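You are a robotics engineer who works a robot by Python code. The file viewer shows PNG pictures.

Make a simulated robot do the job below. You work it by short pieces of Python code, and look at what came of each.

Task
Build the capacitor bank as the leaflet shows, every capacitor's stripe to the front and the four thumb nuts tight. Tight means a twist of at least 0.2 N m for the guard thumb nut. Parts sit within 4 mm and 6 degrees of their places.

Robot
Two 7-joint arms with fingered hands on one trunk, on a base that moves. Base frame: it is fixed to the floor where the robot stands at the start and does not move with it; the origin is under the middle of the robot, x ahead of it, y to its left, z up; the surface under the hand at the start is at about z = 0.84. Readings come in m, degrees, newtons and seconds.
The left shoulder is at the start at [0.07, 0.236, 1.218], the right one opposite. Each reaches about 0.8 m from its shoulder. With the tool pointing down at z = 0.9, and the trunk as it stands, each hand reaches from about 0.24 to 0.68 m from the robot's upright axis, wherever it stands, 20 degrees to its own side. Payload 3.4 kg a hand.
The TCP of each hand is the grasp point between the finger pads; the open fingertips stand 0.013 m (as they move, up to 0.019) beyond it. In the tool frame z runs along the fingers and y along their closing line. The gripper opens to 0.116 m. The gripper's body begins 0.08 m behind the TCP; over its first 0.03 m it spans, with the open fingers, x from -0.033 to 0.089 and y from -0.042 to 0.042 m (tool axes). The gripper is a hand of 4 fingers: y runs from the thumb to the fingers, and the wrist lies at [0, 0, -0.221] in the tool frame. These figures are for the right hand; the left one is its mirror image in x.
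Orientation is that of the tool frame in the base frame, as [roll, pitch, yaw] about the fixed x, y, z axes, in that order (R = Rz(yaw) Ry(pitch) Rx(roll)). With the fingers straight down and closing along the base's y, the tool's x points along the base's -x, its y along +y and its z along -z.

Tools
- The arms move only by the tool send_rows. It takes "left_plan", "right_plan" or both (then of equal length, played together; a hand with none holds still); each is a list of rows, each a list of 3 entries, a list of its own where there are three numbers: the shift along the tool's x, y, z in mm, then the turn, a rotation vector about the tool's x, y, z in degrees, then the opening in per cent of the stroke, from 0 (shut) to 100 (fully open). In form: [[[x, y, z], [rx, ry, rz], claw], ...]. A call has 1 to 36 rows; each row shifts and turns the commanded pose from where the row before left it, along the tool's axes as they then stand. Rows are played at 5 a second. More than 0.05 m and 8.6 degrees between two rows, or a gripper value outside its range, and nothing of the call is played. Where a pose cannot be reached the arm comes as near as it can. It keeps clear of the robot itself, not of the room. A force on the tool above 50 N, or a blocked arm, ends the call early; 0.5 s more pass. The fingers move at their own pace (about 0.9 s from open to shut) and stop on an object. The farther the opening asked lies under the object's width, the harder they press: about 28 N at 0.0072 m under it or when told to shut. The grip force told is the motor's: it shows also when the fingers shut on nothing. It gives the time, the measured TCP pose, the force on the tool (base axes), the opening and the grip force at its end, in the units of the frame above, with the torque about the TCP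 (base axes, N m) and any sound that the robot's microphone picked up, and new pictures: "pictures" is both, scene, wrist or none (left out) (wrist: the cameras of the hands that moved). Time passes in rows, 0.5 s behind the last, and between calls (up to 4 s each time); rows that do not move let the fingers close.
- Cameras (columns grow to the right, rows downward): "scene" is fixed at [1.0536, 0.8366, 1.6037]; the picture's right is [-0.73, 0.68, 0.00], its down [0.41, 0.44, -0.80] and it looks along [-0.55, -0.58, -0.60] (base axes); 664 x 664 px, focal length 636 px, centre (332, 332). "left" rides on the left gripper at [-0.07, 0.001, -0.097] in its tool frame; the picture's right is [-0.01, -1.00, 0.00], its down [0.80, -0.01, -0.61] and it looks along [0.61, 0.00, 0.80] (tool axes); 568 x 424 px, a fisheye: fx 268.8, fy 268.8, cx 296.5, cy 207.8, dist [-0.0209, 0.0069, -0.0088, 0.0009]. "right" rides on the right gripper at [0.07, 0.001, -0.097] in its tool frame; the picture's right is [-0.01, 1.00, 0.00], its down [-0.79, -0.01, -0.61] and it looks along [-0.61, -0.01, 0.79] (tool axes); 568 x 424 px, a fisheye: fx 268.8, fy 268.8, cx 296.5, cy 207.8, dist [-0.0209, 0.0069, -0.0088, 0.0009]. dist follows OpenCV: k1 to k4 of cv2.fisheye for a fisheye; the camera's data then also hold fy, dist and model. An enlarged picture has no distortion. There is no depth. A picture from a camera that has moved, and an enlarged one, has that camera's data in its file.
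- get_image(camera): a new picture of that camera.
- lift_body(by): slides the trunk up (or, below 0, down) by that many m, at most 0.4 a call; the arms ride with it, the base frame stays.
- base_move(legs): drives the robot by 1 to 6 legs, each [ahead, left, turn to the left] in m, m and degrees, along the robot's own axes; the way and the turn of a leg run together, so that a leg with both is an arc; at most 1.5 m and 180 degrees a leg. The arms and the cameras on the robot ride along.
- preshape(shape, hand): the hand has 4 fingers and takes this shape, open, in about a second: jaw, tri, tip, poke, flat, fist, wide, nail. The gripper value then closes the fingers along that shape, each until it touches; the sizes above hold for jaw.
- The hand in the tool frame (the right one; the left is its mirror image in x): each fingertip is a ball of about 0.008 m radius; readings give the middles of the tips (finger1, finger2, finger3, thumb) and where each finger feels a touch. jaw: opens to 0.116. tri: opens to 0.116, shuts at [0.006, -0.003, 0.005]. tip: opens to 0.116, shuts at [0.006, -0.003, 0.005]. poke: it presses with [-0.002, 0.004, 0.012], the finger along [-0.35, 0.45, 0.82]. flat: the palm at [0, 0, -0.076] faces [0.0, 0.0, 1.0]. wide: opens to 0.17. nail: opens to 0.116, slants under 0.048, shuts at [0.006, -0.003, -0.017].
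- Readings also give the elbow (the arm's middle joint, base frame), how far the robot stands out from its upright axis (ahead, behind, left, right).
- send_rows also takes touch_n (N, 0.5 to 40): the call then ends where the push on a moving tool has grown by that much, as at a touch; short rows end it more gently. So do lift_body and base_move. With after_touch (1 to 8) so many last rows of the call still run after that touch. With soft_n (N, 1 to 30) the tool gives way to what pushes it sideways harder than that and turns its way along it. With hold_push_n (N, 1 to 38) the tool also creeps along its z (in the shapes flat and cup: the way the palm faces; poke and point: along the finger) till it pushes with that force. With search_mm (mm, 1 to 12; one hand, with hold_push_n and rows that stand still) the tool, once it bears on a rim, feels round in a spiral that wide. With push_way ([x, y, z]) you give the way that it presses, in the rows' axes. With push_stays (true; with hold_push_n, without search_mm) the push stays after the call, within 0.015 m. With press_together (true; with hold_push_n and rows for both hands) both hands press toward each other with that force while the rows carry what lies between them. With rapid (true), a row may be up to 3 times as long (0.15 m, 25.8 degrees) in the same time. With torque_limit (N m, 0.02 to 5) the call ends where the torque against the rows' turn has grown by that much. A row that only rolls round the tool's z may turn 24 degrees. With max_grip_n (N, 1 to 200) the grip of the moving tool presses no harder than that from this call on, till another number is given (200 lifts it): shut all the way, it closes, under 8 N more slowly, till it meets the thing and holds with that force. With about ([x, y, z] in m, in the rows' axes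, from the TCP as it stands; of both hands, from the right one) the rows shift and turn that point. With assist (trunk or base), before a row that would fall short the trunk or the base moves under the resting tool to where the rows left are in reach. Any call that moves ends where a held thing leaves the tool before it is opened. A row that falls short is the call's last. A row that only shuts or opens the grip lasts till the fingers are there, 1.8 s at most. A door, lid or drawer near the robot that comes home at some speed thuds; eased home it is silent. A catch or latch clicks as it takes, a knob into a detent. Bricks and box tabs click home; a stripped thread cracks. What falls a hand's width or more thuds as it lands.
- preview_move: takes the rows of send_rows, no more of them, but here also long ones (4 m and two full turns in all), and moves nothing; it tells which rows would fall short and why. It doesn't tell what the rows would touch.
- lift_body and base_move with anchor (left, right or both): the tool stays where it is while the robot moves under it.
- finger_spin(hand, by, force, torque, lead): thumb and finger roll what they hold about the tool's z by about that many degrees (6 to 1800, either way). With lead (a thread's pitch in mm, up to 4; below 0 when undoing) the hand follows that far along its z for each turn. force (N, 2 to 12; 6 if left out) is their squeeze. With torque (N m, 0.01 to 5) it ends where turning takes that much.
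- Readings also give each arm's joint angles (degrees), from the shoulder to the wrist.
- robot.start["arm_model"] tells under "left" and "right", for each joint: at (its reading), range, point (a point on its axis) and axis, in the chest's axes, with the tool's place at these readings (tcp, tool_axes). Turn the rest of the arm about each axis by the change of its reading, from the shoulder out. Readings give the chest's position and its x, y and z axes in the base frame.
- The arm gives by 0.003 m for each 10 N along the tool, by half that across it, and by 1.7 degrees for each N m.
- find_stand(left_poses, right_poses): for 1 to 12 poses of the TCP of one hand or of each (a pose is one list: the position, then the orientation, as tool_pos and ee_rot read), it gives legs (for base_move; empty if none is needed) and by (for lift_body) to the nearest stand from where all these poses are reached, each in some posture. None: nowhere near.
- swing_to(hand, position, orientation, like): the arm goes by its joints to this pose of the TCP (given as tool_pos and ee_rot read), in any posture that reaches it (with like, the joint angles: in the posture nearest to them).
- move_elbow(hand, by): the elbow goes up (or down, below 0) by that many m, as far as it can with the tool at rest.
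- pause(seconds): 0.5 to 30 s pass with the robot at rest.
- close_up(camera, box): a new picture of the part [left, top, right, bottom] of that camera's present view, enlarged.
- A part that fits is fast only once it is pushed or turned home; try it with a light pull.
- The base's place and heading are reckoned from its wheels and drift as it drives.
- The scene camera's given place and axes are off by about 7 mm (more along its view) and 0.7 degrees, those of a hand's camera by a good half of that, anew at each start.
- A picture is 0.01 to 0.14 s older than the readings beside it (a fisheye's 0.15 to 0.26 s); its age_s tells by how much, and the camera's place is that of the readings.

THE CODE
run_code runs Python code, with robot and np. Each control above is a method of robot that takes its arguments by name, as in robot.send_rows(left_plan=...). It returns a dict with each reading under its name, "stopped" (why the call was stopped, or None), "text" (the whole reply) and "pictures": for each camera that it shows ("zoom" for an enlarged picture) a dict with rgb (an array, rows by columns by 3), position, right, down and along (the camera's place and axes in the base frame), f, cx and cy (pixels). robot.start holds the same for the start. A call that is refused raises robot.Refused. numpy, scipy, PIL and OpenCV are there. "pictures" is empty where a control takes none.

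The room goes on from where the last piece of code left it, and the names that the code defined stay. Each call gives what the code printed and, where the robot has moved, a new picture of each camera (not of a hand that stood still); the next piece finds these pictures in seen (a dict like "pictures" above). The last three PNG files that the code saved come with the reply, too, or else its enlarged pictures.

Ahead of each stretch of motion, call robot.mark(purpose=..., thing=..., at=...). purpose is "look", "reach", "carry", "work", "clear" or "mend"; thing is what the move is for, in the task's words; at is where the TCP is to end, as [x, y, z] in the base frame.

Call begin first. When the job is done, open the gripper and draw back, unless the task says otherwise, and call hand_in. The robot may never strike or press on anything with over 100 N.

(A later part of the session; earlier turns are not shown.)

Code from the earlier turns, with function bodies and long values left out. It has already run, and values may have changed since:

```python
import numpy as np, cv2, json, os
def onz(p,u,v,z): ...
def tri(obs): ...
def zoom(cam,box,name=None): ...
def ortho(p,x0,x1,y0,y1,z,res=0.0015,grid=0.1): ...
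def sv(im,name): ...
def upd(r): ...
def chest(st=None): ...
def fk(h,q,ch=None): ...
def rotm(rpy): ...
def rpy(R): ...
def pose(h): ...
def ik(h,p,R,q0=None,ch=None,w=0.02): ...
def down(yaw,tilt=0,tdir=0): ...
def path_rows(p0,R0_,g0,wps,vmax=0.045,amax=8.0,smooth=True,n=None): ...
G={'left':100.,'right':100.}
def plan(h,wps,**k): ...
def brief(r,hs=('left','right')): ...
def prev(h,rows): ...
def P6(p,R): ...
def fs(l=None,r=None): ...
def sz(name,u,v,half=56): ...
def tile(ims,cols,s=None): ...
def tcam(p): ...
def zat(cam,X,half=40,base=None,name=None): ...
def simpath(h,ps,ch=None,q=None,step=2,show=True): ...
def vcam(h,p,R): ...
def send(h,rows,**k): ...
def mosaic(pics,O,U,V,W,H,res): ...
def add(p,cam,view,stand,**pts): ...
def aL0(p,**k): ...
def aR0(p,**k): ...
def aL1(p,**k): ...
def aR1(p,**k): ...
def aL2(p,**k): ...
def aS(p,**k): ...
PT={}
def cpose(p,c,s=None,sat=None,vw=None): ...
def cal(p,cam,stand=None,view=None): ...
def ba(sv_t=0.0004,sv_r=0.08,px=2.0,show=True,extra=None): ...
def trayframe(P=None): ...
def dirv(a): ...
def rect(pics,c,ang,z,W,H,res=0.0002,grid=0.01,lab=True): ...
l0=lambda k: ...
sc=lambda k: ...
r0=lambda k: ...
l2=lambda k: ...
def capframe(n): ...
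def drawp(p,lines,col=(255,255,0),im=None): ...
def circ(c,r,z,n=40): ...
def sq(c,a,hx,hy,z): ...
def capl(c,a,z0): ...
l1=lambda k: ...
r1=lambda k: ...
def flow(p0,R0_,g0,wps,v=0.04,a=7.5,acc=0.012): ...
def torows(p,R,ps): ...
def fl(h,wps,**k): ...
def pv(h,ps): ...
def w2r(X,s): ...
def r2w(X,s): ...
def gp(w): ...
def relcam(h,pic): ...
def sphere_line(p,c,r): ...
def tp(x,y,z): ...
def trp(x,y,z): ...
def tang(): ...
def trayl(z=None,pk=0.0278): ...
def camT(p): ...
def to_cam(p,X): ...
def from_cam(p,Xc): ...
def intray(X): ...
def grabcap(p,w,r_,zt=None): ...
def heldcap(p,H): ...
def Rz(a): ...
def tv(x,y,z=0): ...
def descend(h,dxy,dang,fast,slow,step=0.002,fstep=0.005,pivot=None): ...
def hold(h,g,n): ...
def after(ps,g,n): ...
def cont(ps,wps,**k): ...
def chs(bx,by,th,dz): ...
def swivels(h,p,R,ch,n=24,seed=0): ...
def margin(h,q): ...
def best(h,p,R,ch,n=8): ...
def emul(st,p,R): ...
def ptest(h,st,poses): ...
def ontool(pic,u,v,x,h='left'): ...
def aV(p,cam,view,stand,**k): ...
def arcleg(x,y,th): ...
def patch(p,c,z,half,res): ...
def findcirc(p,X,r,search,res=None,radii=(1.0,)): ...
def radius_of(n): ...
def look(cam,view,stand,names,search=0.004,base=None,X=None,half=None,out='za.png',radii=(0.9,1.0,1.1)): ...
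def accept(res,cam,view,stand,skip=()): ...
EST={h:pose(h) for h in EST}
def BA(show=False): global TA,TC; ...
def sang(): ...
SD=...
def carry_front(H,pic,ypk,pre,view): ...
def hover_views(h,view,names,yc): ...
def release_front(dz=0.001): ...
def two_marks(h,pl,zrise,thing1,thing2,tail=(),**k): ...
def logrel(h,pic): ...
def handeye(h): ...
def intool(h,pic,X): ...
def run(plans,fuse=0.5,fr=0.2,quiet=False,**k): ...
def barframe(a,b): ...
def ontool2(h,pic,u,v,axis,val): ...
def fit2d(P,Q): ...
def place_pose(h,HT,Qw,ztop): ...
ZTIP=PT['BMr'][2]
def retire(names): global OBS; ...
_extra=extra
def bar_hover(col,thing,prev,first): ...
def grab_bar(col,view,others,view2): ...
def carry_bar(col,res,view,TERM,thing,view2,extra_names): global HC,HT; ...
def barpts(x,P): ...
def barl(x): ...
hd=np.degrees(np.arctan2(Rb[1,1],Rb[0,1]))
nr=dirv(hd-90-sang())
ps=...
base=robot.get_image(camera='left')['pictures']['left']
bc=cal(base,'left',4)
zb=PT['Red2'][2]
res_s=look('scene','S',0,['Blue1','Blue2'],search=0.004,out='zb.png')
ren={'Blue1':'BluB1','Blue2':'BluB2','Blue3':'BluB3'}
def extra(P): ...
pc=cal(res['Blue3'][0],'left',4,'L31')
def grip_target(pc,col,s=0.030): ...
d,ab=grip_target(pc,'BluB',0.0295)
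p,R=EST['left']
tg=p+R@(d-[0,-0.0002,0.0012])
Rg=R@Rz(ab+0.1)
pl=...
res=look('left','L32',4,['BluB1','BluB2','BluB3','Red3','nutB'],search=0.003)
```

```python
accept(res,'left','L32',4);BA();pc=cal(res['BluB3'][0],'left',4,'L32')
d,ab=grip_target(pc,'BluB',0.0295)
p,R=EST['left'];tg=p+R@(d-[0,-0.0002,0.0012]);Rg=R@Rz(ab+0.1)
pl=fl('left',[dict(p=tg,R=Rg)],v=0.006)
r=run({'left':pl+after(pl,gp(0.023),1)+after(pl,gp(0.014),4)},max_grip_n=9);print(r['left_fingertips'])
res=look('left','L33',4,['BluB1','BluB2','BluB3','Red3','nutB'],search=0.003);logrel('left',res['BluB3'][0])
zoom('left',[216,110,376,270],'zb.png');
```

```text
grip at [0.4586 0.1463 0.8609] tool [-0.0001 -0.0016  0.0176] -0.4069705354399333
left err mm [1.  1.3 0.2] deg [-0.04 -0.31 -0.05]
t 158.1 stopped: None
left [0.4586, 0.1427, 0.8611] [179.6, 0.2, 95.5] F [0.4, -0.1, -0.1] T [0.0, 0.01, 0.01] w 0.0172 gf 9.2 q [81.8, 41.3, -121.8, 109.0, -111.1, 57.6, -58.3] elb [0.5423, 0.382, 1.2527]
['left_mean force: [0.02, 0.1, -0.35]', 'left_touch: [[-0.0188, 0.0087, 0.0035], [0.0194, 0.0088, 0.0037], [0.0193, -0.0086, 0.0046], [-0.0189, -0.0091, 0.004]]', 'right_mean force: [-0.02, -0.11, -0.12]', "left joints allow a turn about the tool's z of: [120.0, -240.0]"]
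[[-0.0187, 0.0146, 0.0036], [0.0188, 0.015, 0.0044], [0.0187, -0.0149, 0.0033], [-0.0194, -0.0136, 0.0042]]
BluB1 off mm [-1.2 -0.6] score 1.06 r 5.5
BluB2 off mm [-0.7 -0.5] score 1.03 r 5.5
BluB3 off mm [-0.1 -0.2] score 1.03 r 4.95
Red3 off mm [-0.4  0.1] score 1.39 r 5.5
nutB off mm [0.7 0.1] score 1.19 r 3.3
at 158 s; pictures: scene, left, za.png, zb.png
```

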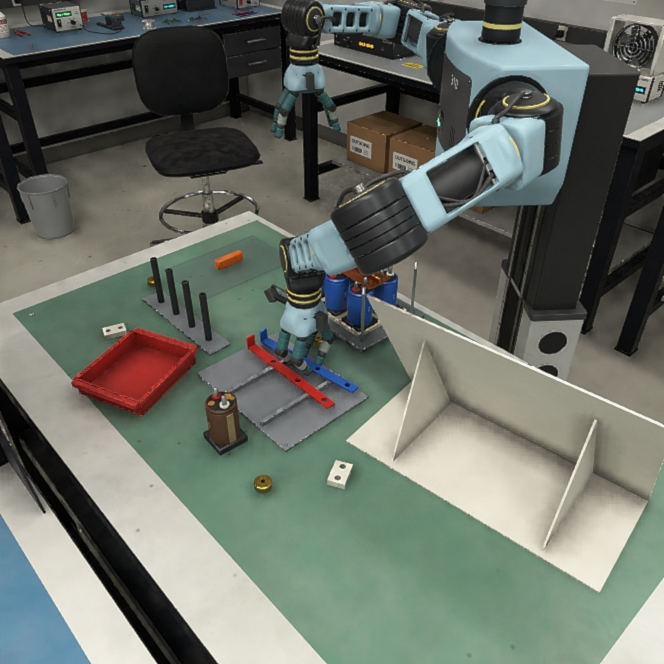

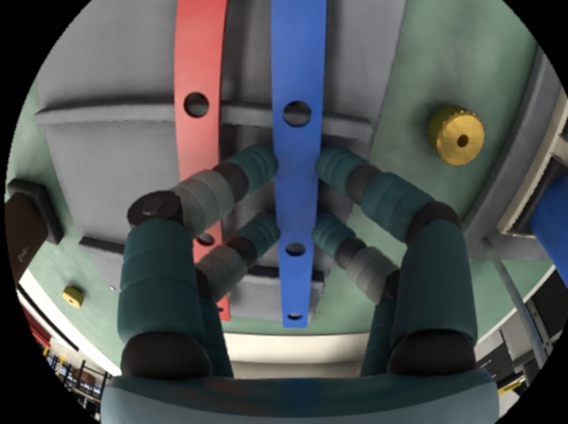

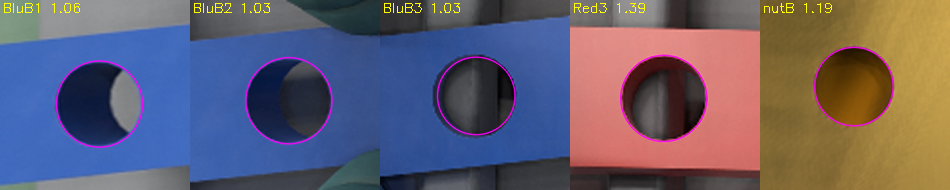

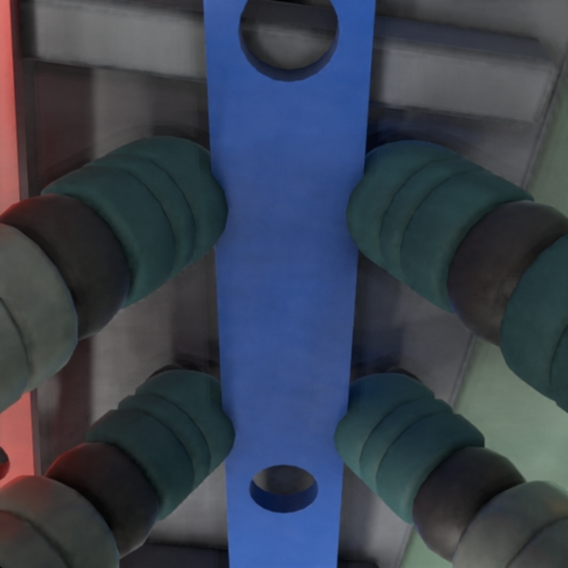

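```python
accept(res,'left','L33',4,skip=('BluB3',));BA();pc=cal(res['BluB3'][0],'left',4,'L33')
N=['BluB1','BluB2','BluB3'];HC=to_cam(pc,np.array([PT[n] for n in N]));t,A_=handeye('left');HT=HC@A_.T+t;print(HT.round(4))
robot.mark(purpose='carry',thing='blue bar',at=[float(x) for x in trp(-0.046,-0.03,0.958)])
p,R=EST['left'];ps=[(p+[0,0,z],R,G['left']) for z in(0.002,0.005,0.009,0.013,0.016)]
r=run({'left':ps});print(r['left_fingertips'])
base=robot.get_image(camera='left')['pictures']['left'];W=from_cam(cal(base,'left',4),HC)
rh=look('left','tmp',4,N,search=0.003,X=dict(zip(N,W)),base=base,radii=(1.0,))
zoom('left',[216,110,376,270],'zb.png');zoom('scene',[240,300,370,430],'zc.png');
```

```text
[[ 0.0992 -0.0007  0.0008]
 [ 0.0293 -0.0004  0.0011]
 [-0.0408 -0.0004  0.0012]]
left err mm [0.1 0.  1.7] deg [-0.03 -0.25 -0.04]
t 159.6 stopped: None
left [0.4582, 0.1421, 0.8787] [179.6, 0.2, 95.5] F [-0.7, 0.4, -1.7] T [0.02, -0.02, 0.01] w 0.0171 gf 8.8 q [84.8, 42.2, -122.3, 111.3, -109.3, 58.6, -58.3] elb [0.5417, 0.3867, 1.2657]
['left_touch: [[-0.0184, 0.0094, 0.0044], [0.0184, 0.009, 0.004], [0.019, -0.0099, 0.0046], [-0.0183, -0.0083, 0.004]]', "left joints allow a turn about the tool's z of: [120.0, -240.0]"]
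[[-0.0187, 0.0146, 0.0036], [0.0188, 0.015, 0.0044], [0.0187, -0.0149, 0.0033], [-0.0194, -0.0136, 0.0042]]
BluB1 off mm [-0.1  0.7] score 1.08 r 5.5
BluB2 off mm [-0.   0.1] score 0.92 r 5.5
BluB3 off mm [ 0.2 -0. ] score 0.94 r 5.5
at 160 s; pictures: scene, left, za.png, zb.png, zc.png
```

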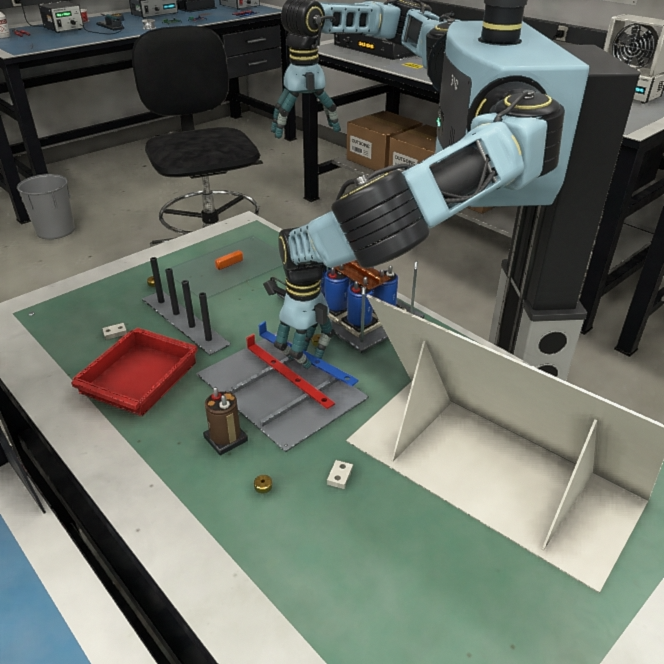

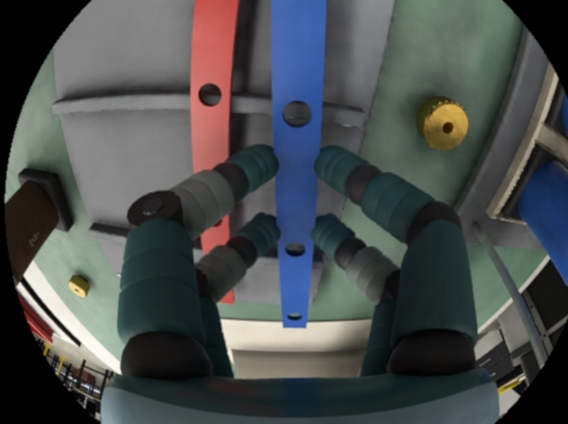

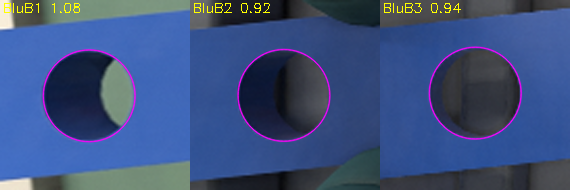

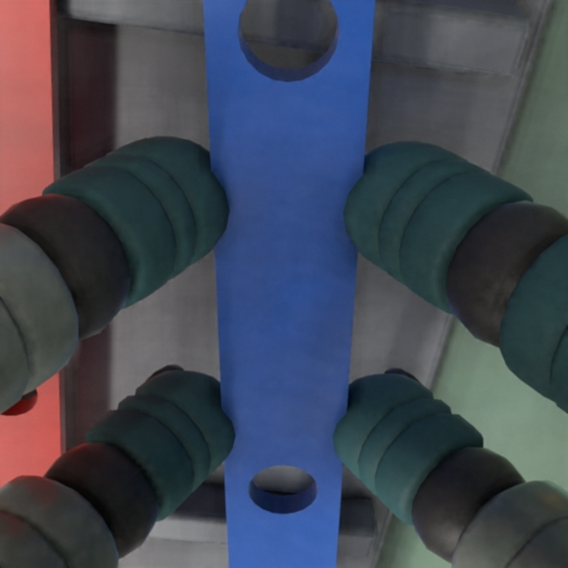

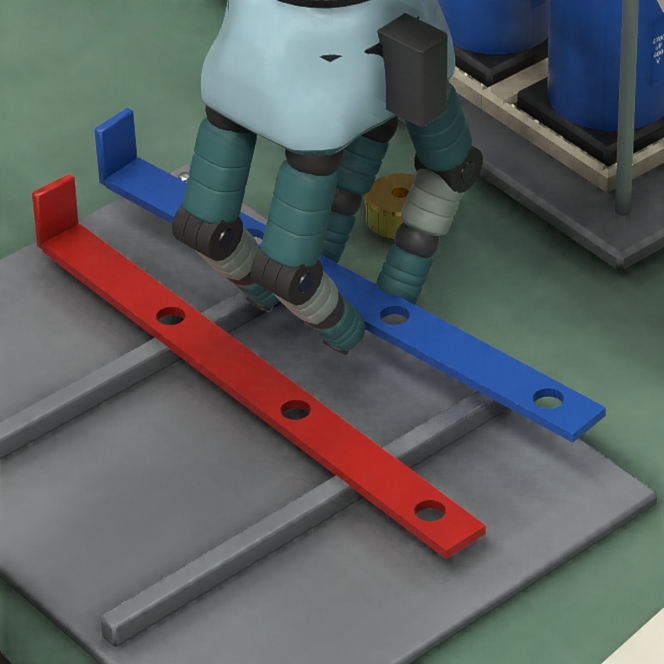

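```python
def carry_bar2(TERM,view2,names):
    ph,Rh=place_pose('left',HT,[PT[n] for n in TERM],ZTIP+0.014);print(ph,rpy(Rh));p0=EST['left'][0]
    pl=fl('left',[dict(p=[p0[0]-0.01,p0[1]-0.02,0.985],r=0.04),dict(p=trp(0.13,-0.015,1.012),R=Rh,r=0.04),dict(p=[ph[0],ph[1],1.01],r=0.012),dict(p=ph,v=0.012)],v=0.028,acc=0.006)
    if pv('left',pl):
        r=run({'left':pl})
        if r['stopped']: return
        res=look('left',view2,4,names,search=0.004)
        logrel('left',zoom('left',[196,20,396,180],'zb.png'));zoom('scene',[290,205,420,335],'zc.png')
        return res
res=carry_bar2(['FLw','FMw','FRw'],'L34',['FRw','FRr','BRw','BRr','PFR','PBR','FMw','FLw'])
```

```text
[0.2063 0.0253 0.9731] [180.       0.      86.6801]
20 rows; every row is in reach
left err mm [ 0.3 -0.6  1.5] deg [-0.11 -0.19  0.12]
t 164.1 stopped: None
left [0.2066, 0.0247, 0.9746] [179.8, 0.1, 86.8] F [-0.5, -0.4, -2.0] T [0.02, -0.02, -0.01] w 0.0167 gf 9.0 q [91.3, -4.5, -108.8, 106.9, -94.6, 71.7, -30.9] elb [0.4459, 0.1865, 1.2931]
['left_touch: [[-0.0185, 0.0089, 0.0038], [0.0195, 0.0088, 0.0036], [0.0193, -0.0092, 0.004], [-0.0187, -0.0085, 0.0028]]', "left joints allow a turn about the tool's z of: [140.0, -220.0]"]
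FRw off mm [-0.6  0.6] score 0.6 r 1.8
FRr off mm [-0.3 -0.4] score 1.18 r 2.0
BRw off mm [-1.2 -0.6] score 1.5 r 2.0
BRr off mm [-1.6 -0.6] score 1.29 r 2.0
PFR out of view
PBR off mm [-2.2  0.6] score 1.03 r 2.0
FMw off mm [-2.6  1.2] score 0.13 r 1.8
FLw off mm [2.6 0.4] score 0.1 r 1.8
at 164 s; pictures: scene, left, za.png, zb.png, zc.png
```

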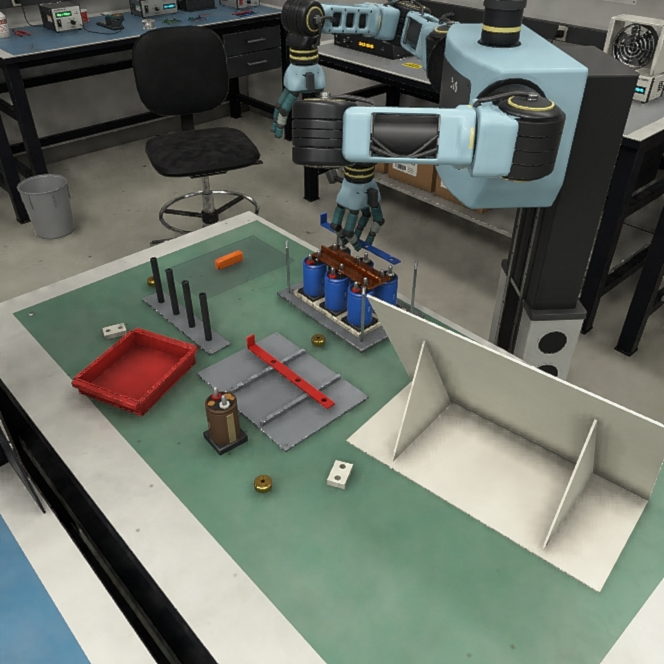

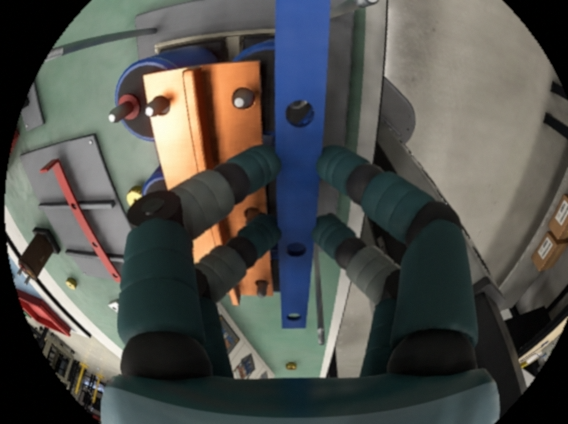

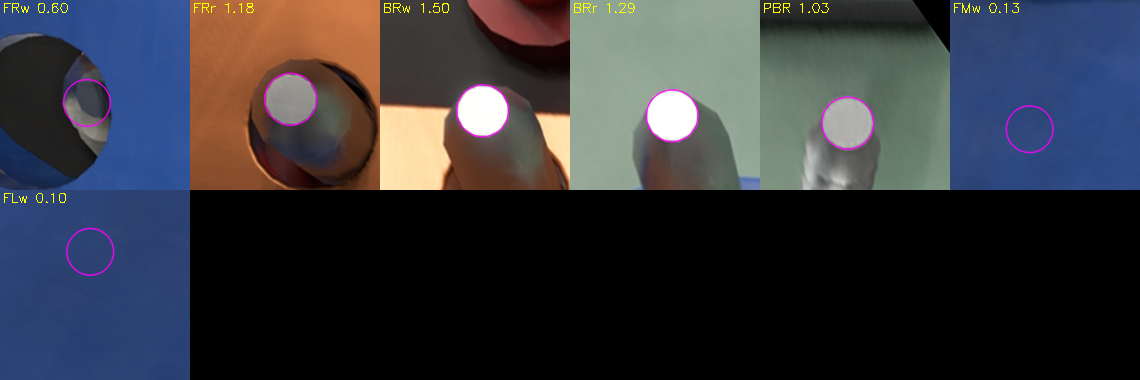

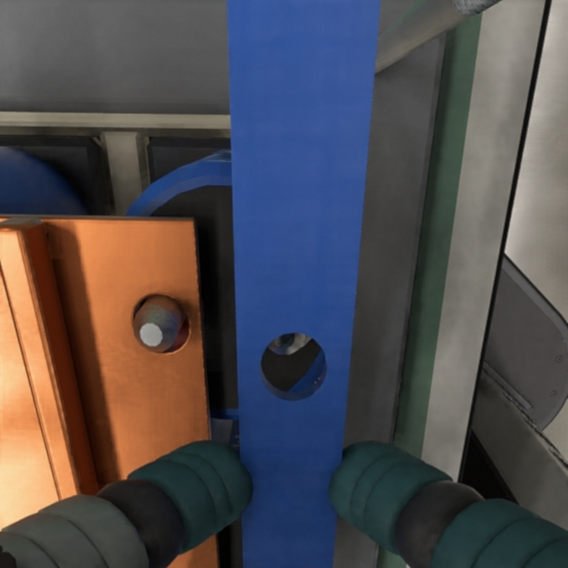

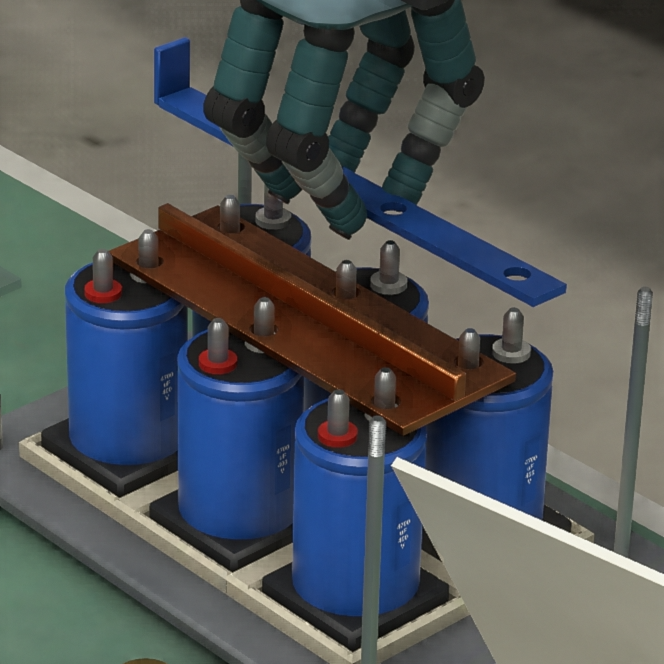

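```python
retire(N)
accept({k:res[k] for k in('FRr','BRw','BRr','PBR')},'left','L34',4);BA()
base=robot.get_image(camera='left')['pictures']['left'];pc=cal(base,'left',4,'L34');W=from_cam(pc,HC)
rh=look('left','L34',4,N,search=0.003,X=dict(zip(N,W)),base=base,radii=(1.0,))
rs=look('scene','S',0,N[:2]+['FLw','FLr','FMw','FMr'],search=0.003,X=dict(zip(N,W)),out='zb.png',radii=(1.0,))
rr=look('right','R34',4,['FLw','FLr','FMw','FMr','FRw','FRr','BRw','BRr','BMr','BLr','PFR','PFL','PBR']+N,search=0.005,X=dict(zip(N,W)),out='zc.png',radii=(1.0,))
for n,t_ in zip(N,['FLw','FMw','FRw']):
    print(n,(intray(rh[n][2])*1000).round(1),t_,(intray(PT[t_])*1000).round(1))
    if n in rs: 
        X,e=tri([(cal(rh[n][0],'left',4,'L34'),*rh[n][1]),(cal(rs[n][0],'scene'),*rs[n][1])]);print('   tri',(intray(X)*1000).round(1),e)
```

```text
BluB1 off mm [0.5 1. ] score 1.01 r 5.5
BluB2 off mm [-0.3  0.1] score 0.87 r 5.5
BluB3 off mm [-0.8 -0.2] score 0.9 r 5.5
BluB1 off mm [-0.5 -1. ] score 0.77 r 5.5
BluB2 off mm [-0.6 -0.5] score 0.66 r 5.5
FLw off mm [-0.4 -0.2] score 0.51 r 2.0
FLr off mm [-0.4 -0.2] score 0.53 r 2.0
FMw off mm [-0.6 -0.4] score 0.68 r 2.0
FMr off mm [-0.7 -0.5] score 0.72 r 2.0
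FLw off mm [2.3 0.4] score 0.23 r 2.0
FLr off mm [1.5 4.7] score 0.83 r 2.0
FMw off mm [-4.7  1.6] score 0.34 r 2.0
FMr off mm [ 1.6 -1.5] score 0.4 r 2.0
FRw off mm [-2.4 -2.4] score 0.19 r 2.0
FRr off mm [1.1 2.5] score 1.01 r 2.0
BRw off mm [1.4 2.4] score 1.04 r 2.0
BRr off mm [1.6 2.6] score 1.12 r 2.0
BMr off mm [1.8 3.9] score 0.9 r 2.0
BLr off mm [2.2 1.7] score 0.14 r 2.0
PFR off mm [0.8 2.4] score 1.12 r 2.0
PFL off mm [0.1 3.1] score 0.35 r 2.0
PBR off mm [1.5 2.1] score 0.98 r 2.0
BluB1 off mm [ 3.9 -3.5] score 0.32 r 5.5
BluB2 off mm [1.5 4.5] score 0.52 r 5.5
BluB3 off mm [0.7 3.9] score 1.19 r 5.5
BluB1 [-46.3  71.5 973.8] FLw [-46.1  69.9 958. ]
   tri [-46.3  70.3 974.4] [0.0, 0.0]
BluB2 [-47.    0.7 973.3] FMw [-46.4  -0.2 957.6]
   tri [-47.    0.4 973.6] [0.0, 0.0]
BluB3 [-47.8 -69.8 973.1] FRw [-46.4 -70.2 957.6]
at 164 s; pictures: za.png, zb.png, zc.png
```

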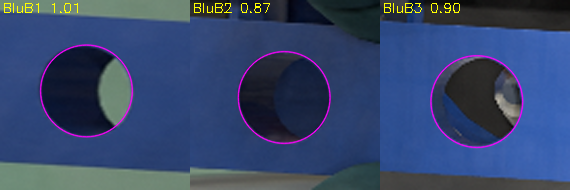

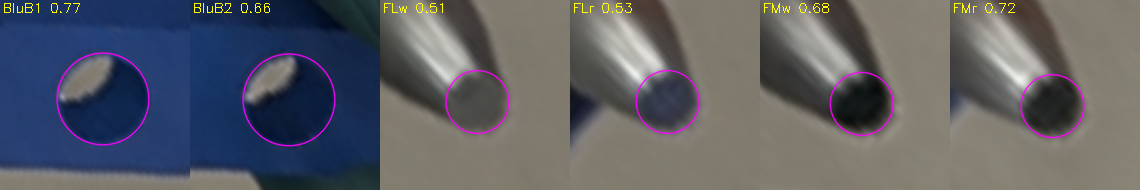

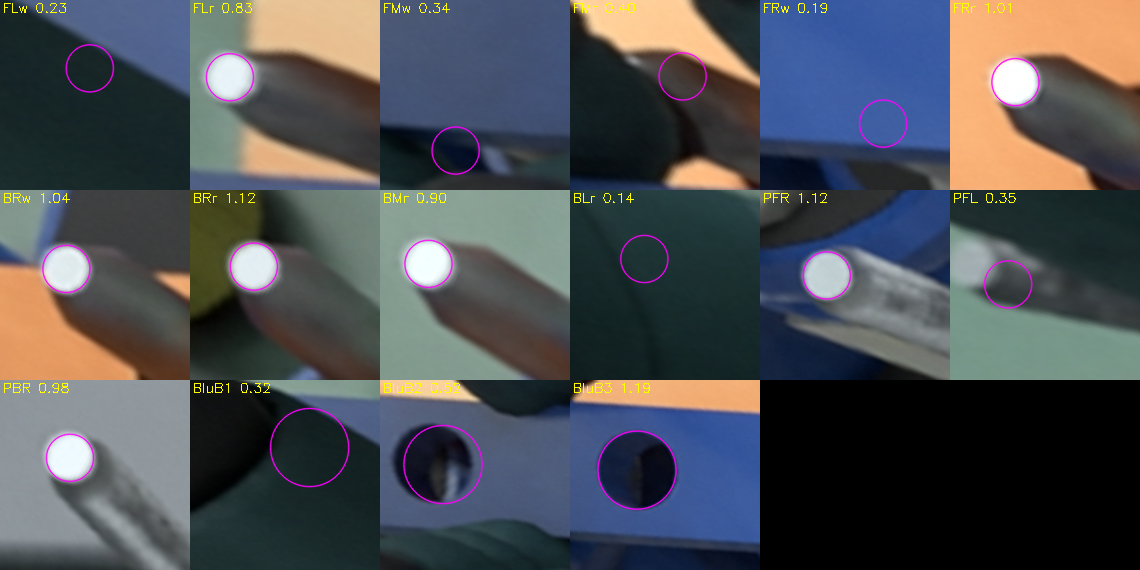

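```python
accept({k:rs[k] for k in('FLw','FLr','FMw','FMr')},'scene','S',0);accept({k:rr[k] for k in('FLr','FRr','BRw','BRr','BMr','PFR','PBR')},'right','R34',4)
z0=EST['left'][0][2]
ps=descend('left',tv(0.0009,-0.0006),0.57,0.008,0.012,step=0.0015,fstep=0.003)
r=run({'left':ps},touch_n=2);print('went down',z0-r['left_tool_pos'][2])
zoom('left',[196,60,396,360],'za.png');zoom('scene',[300,205,420,325],'zb.png');zoom('right',[250,190,370,310],'zc.png');
```

```text
left err mm [ 0.2 -0.2  0. ] deg [ 0.02 -0.06 -0.07]
t 166.9 stopped: stopped in row 11 (left hand): the force on the tool changed by as much as was asked; the commanded pose now lies on the row's line, as far along as the tool got
left [0.2075, 0.0241, 0.957] [179.9, 0.0, 87.2] F [-0.3, -0.2, -1.1] T [0.01, -0.01, -0.02] w 0.0165 gf 9.3 q [89.6, -5.1, -110.8, 105.3, -96.3, 70.2, -30.8] elb [0.442, 0.1881, 1.2856]
['left_touch: [[-0.0189, 0.0092, 0.004], [0.0194, 0.0092, 0.0037], [0.0188, -0.0096, 0.0042], [-0.0191, -0.0094, 0.0041]]', "left joints allow a turn about the tool's z of: [140.0, -230.0]"]
went down 0.01684837147642615
at 167 s; pictures: scene, left, za.png, zb.png, zc.png
```

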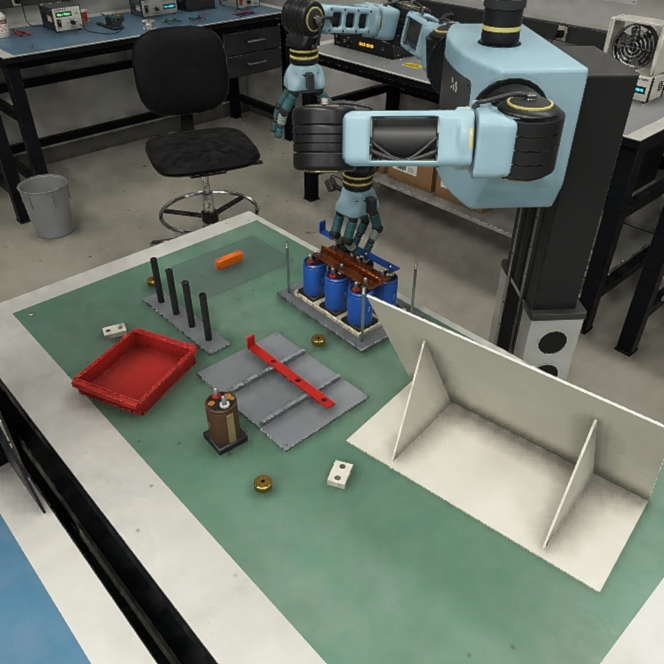

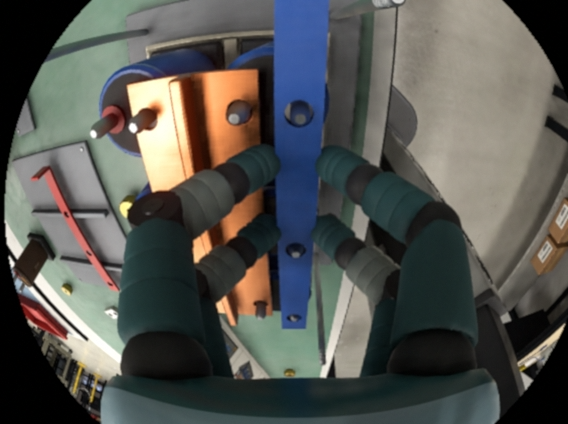

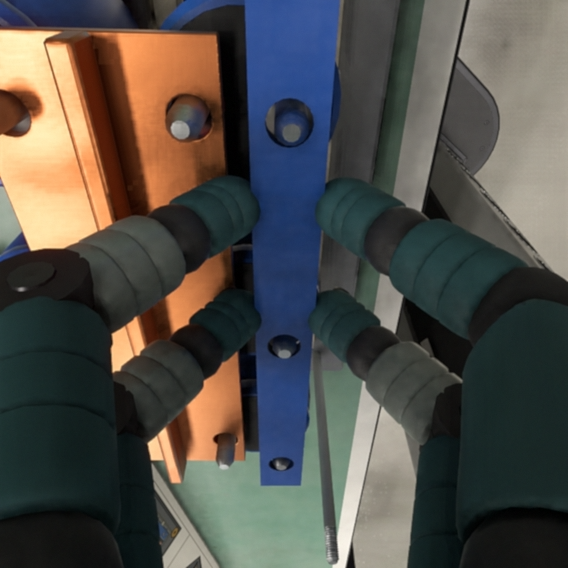

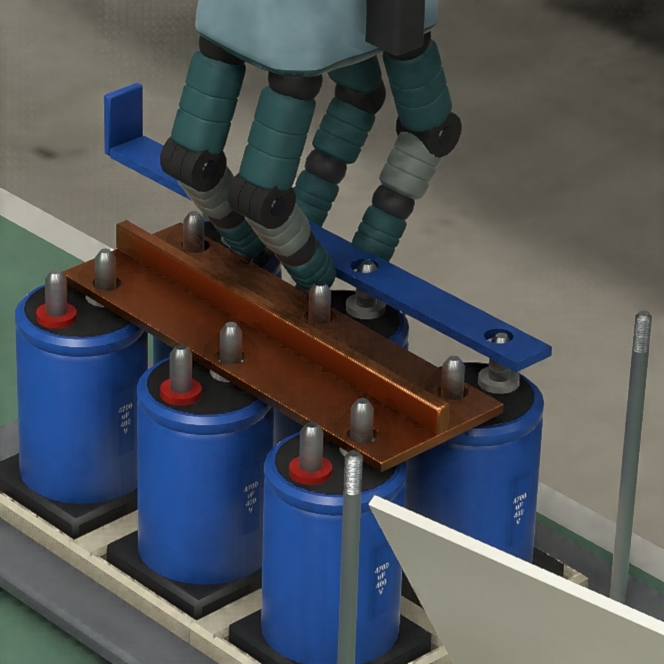

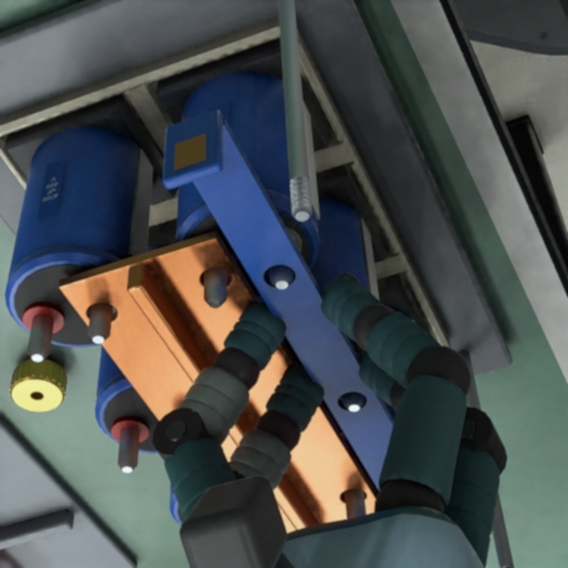

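```python
p,R=EST['left']
robot.mark(purpose='clear',thing='blue bar',at=[float(x) for x in p+[0,0,0.05]])
r=run({'left':[(p,R,gp(0.0225)),(p+[0,0,0.0004],R,gp(0.0225)),(p+[0,0,0.0008],R,gp(0.0225))]})
zoom('left',[196,60,396,360],'za.png');zoom('scene',[300,205,420,325],'zb.png');
```

```text
left err mm [-1.   0.1 -0.6] deg [-0.09 -0.04 -0.06]
t 168.2 stopped: None
left [0.2064, 0.0243, 0.9572] [179.9, 0.1, 87.2] F [-0.6, -0.1, 0.3] T [0.04, -0.01, 0.03] w 0.0213 gf 0.2 q [89.7, -5.0, -110.8, 105.5, -96.3, 70.3, -30.7] elb [0.442, 0.1881, 1.2856]
["left joints allow a turn about the tool's z of: [140.0, -230.0]"]
at 168 s; pictures: scene, left, za.png, zb.png
```

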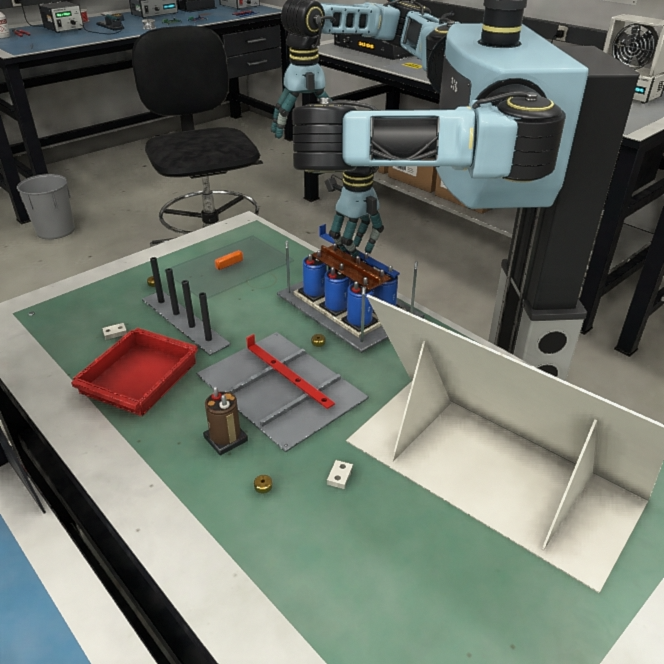

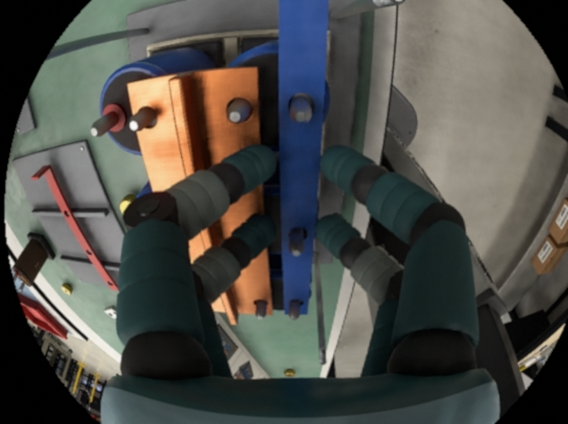

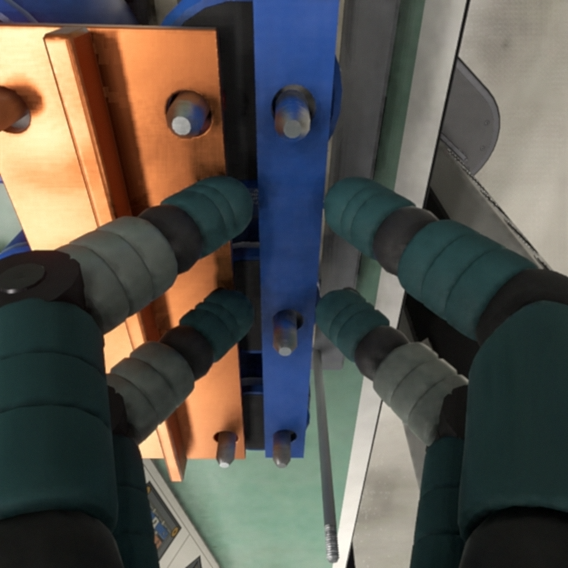

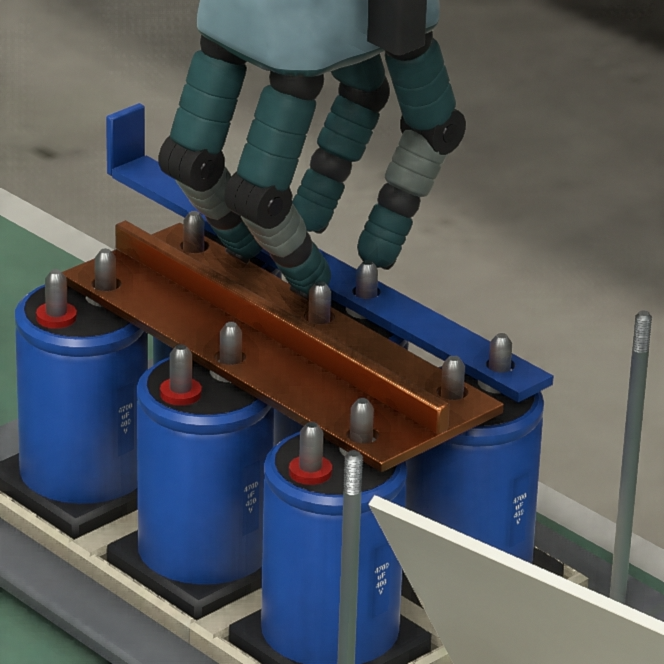

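```python
u=PT['Red1']-PT['Red3'];u/=np.linalg.norm(u);X=PT['Red2']-u*0.0295;cr=w2r(X,SD);yb=barframe('Red1','Red3')-sang()+90
p0=EST['left'][0]
pl=fl('left',[dict(p=p0+[0,0,0.02],r=0.005,v=0.015),dict(p=p0+[0,0,0.055],r=0.025),dict(p=trp(0.12,0.02,1.01),g=gp(0.026),r=0.04),dict(p=[cr[0],cr[1],0.95],R=down(yb),r=0.04),dict(p=[cr[0],cr[1],0.882],v=0.03)])
if pv('left',pl):
    r=two_marks('left',pl,0.035,'blue bar','red bar')
    res=look('left','L35',4,['Red1','Red2','Red3','nutB','nutA'],search=0.004);logrel('left',res['Red3'][0])
    zoom('scene',[290,215,410,335],'zb.png')
```

```text
15 rows; every row is in reach
left err mm [ 0.1  0.8 -2.5] deg [ 0.01  0.2  -0.03]
t 172.3 stopped: None
left [0.5012, 0.1409, 0.8795] [-179.8, 0.0, 88.5] F [0.8, 0.5, -1.1] T [0.0, -0.03, -0.04] w 0.0273 gf 0.0 q [86.5, 44.3, -121.7, 105.4, -103.0, 57.8, -75.5] elb [0.5434, 0.3954, 1.2716]
["left joints allow a turn about the tool's z of: [100.0, -250.0]"]
Red1 off mm [ 0.3 -1.3] score 1.03 r 5.5
Red2 off mm [ 0.3 -0.4] score 1.01 r 5.5
Red3 off mm [ 0.3 -0.1] score 1.01 r 4.95
nutB off mm [1.4 0. ] score 1.21 r 3.3
nutA off mm [ 3.  -2.6] score 0.11 r 3.0
at 172 s; pictures: scene, left, za.png, zb.png
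```

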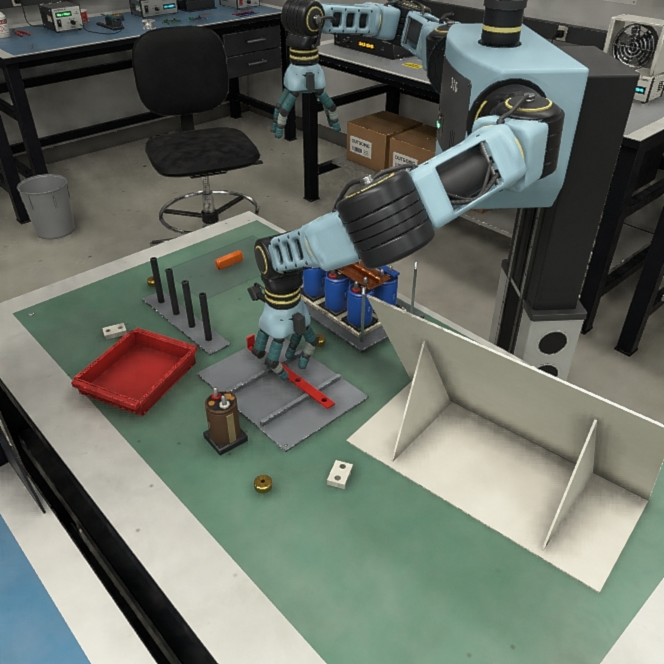

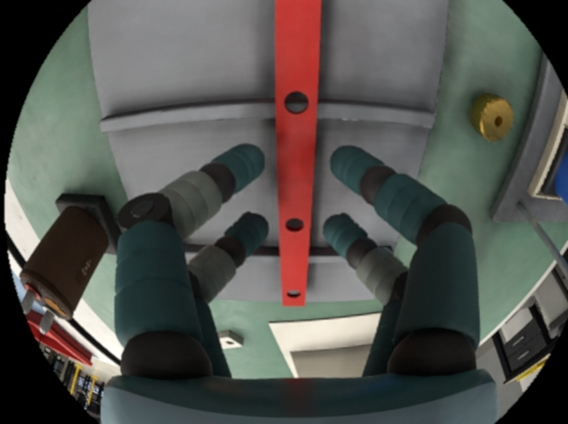

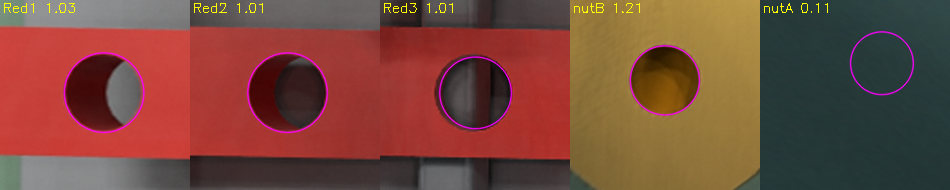

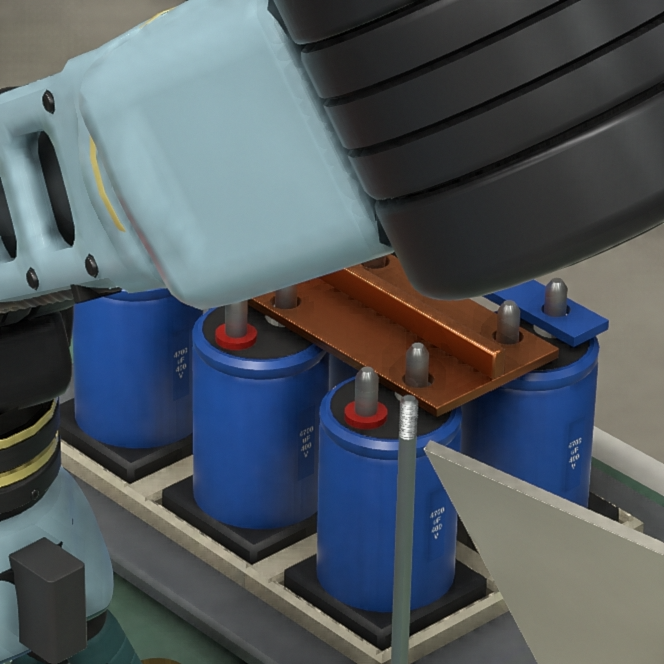

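```python
accept(res,'left','L35',4,skip=('nutA','Red3'));BA();pc=cal(res['Red3'][0],'left',4,'L35')
d,ab=grip_target(pc,'Red',0.0295)
p,R=EST['left'];tg=p+R@(d-[0,-0.0002,0.0012]);Rg=R@Rz(ab+0.3)
pl=fl('left',[dict(p=tg,R=Rg,g=gp(0.023))],v=0.007)
r=run({'left':pl+after(pl,gp(0.023),1)+after(pl,gp(0.014),4)},max_grip_n=9);print(r['left_fingertips'])
N=['Red1','Red2','Red3']
res=look('left','L36',4,N+['nutB'],search=0.003,radii=(1.0,));logrel('left',res['Red3'][0])
accept(res,'left','L36',4);BA();pc=cal(res['Red3'][0],'left',4,'L36')
HC=to_cam(pc,np.array([PT[n] for n in N]));t,A_=handeye('left');HT=HC@A_.T+t;print(HT.round(4));retire(N)
if str(r['left_touch']).count('-,')==0 and abs(HT[1,2]-0.0012)<0.0012:
    robot.mark(purpose='carry',thing='red bar',at=[float(x) for x in trp(0.046,-0.03,0.958)])
    p,R=EST['left'];r=run({'left':[(p+[0,0,z],R,G['left']) for z in(0.002,0.005,0.010,0.016)]})
    base=robot.get_image(camera='left')['pictures']['left'];W=from_cam(cal(base,'left',4),HC)
    rh=look('left','tmp',4,N,search=0.003,X=dict(zip(N,W)),base=base,radii=(1.0,),out='zb.png')
```

```text
grip at [0.5016 0.145  0.8608] tool [0.0003 0.     0.0209] -0.020755304712165086
left err mm [ 1.1 -1.  -0.3] deg [-0.1   0.06  0.25]
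t 174.6 stopped: None
left [0.5025, 0.1399, 0.8608] [-179.9, 0.1, 88.5] F [-0.5, 0.0, 0.3] T [-0.01, 0.01, 0.01] w 0.0178 gf 9.5 q [83.9, 42.9, -122.1, 102.8, -104.5, 55.8, -75.5] elb [0.5452, 0.3886, 1.2588]
['left_mean force: [-0.16, -0.08, -0.19]', 'left_touch: [[-0.0188, 0.0088, 0.0041], [0.0188, 0.0092, 0.004], [0.019, -0.0099, 0.0044], [-0.0187, -0.0093, 0.0035]]', 'right_mean force: [0.11, 0.15, -0.21]', "left joints allow a turn about the tool's z of: [100.0, -250.0]"]
[[-0.0189, 0.0137, 0.0037], [0.0191, 0.0147, 0.0044], [0.0193, -0.0146, 0.0039], [-0.0184, -0.0144, 0.0036]]
Red1 off mm [1.8 0.7] score 1.12 r 5.5
Red2 off mm [1.2 0.7] score 1.04 r 5.5
Red3 off mm [0.6 0.5] score 0.98 r 5.5
nutB off mm [0.7 0.6] score 0.71 r 3.0
[[ 0.0995 -0.0003 -0.0002]
 [ 0.0294 -0.0006 -0.0001]
 [-0.0404 -0.0009  0.0002]]
at 175 s; pictures: scene, left, za.png
```

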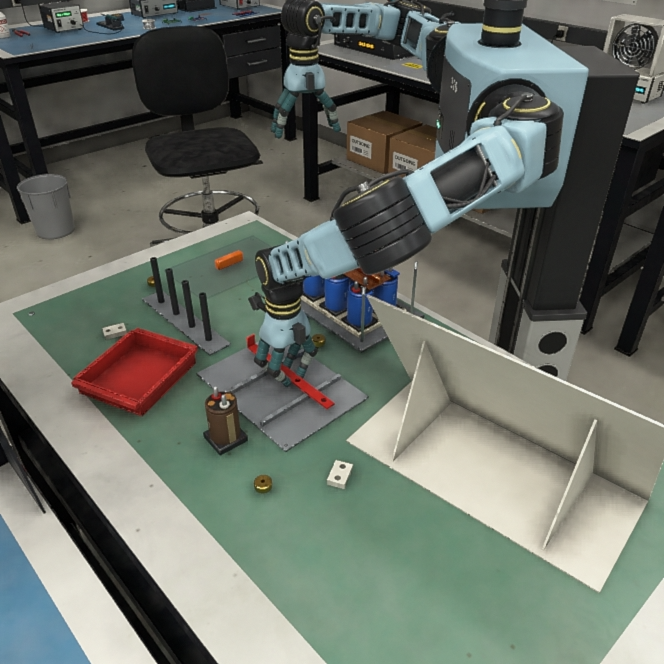

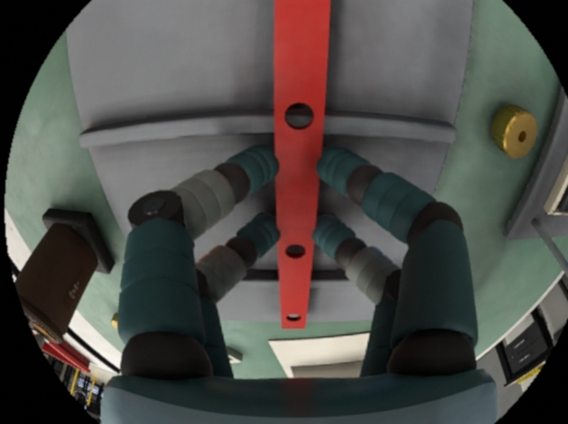

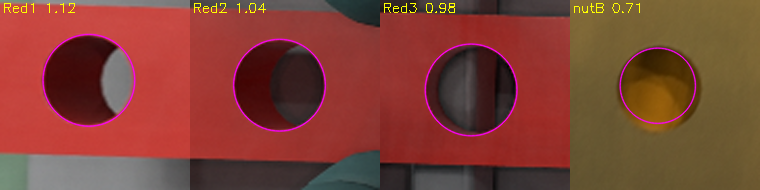

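```python
robot.mark(purpose='carry',thing='red bar',at=[float(x) for x in trp(0.046,-0.03,0.958)])
p,R=EST['left'];r=run({'left':[(p+[0,0,z],R,G['left']) for z in(0.002,0.005,0.010,0.016)]})
base=robot.get_image(camera='left')['pictures']['left'];W=from_cam(cal(base,'left',4),HC)
rh=look('left','tmp',4,N,search=0.003,X=dict(zip(N,W)),base=base,radii=(1.0,),out='zb.png');zoom('scene',[230,305,360,435],'zc.png');
```

```text
left err mm [-0.5  0.  -1.7] deg [-0.08  0.05  0.2 ]
t 175.9 stopped: None
left [0.5015, 0.1404, 0.8752] [-179.9, 0.1, 88.5] F [0.4, 0.0, -0.7] T [0.01, 0.03, -0.03] w 0.0178 gf 8.4 q [85.7, 44.2, -121.5, 105.0, -103.5, 57.6, -75.5] elb [0.5441, 0.3968, 1.265]
['left_touch: [[-0.0188, 0.0089, 0.0037], [0.0191, 0.0087, 0.004], [0.0187, -0.009, 0.0042], [-0.0191, -0.0092, 0.0039]]', "left joints allow a turn about the tool's z of: [100.0, -250.0]"]
Red1 off mm [ 0.3 -0.1] score 1.08 r 5.5
Red2 off mm [ 0.1 -0. ] score 1.01 r 5.5
Red3 off mm [-0.  0.] score 0.92 r 5.5
at 176 s; pictures: scene, left, zb.png, zc.png
```

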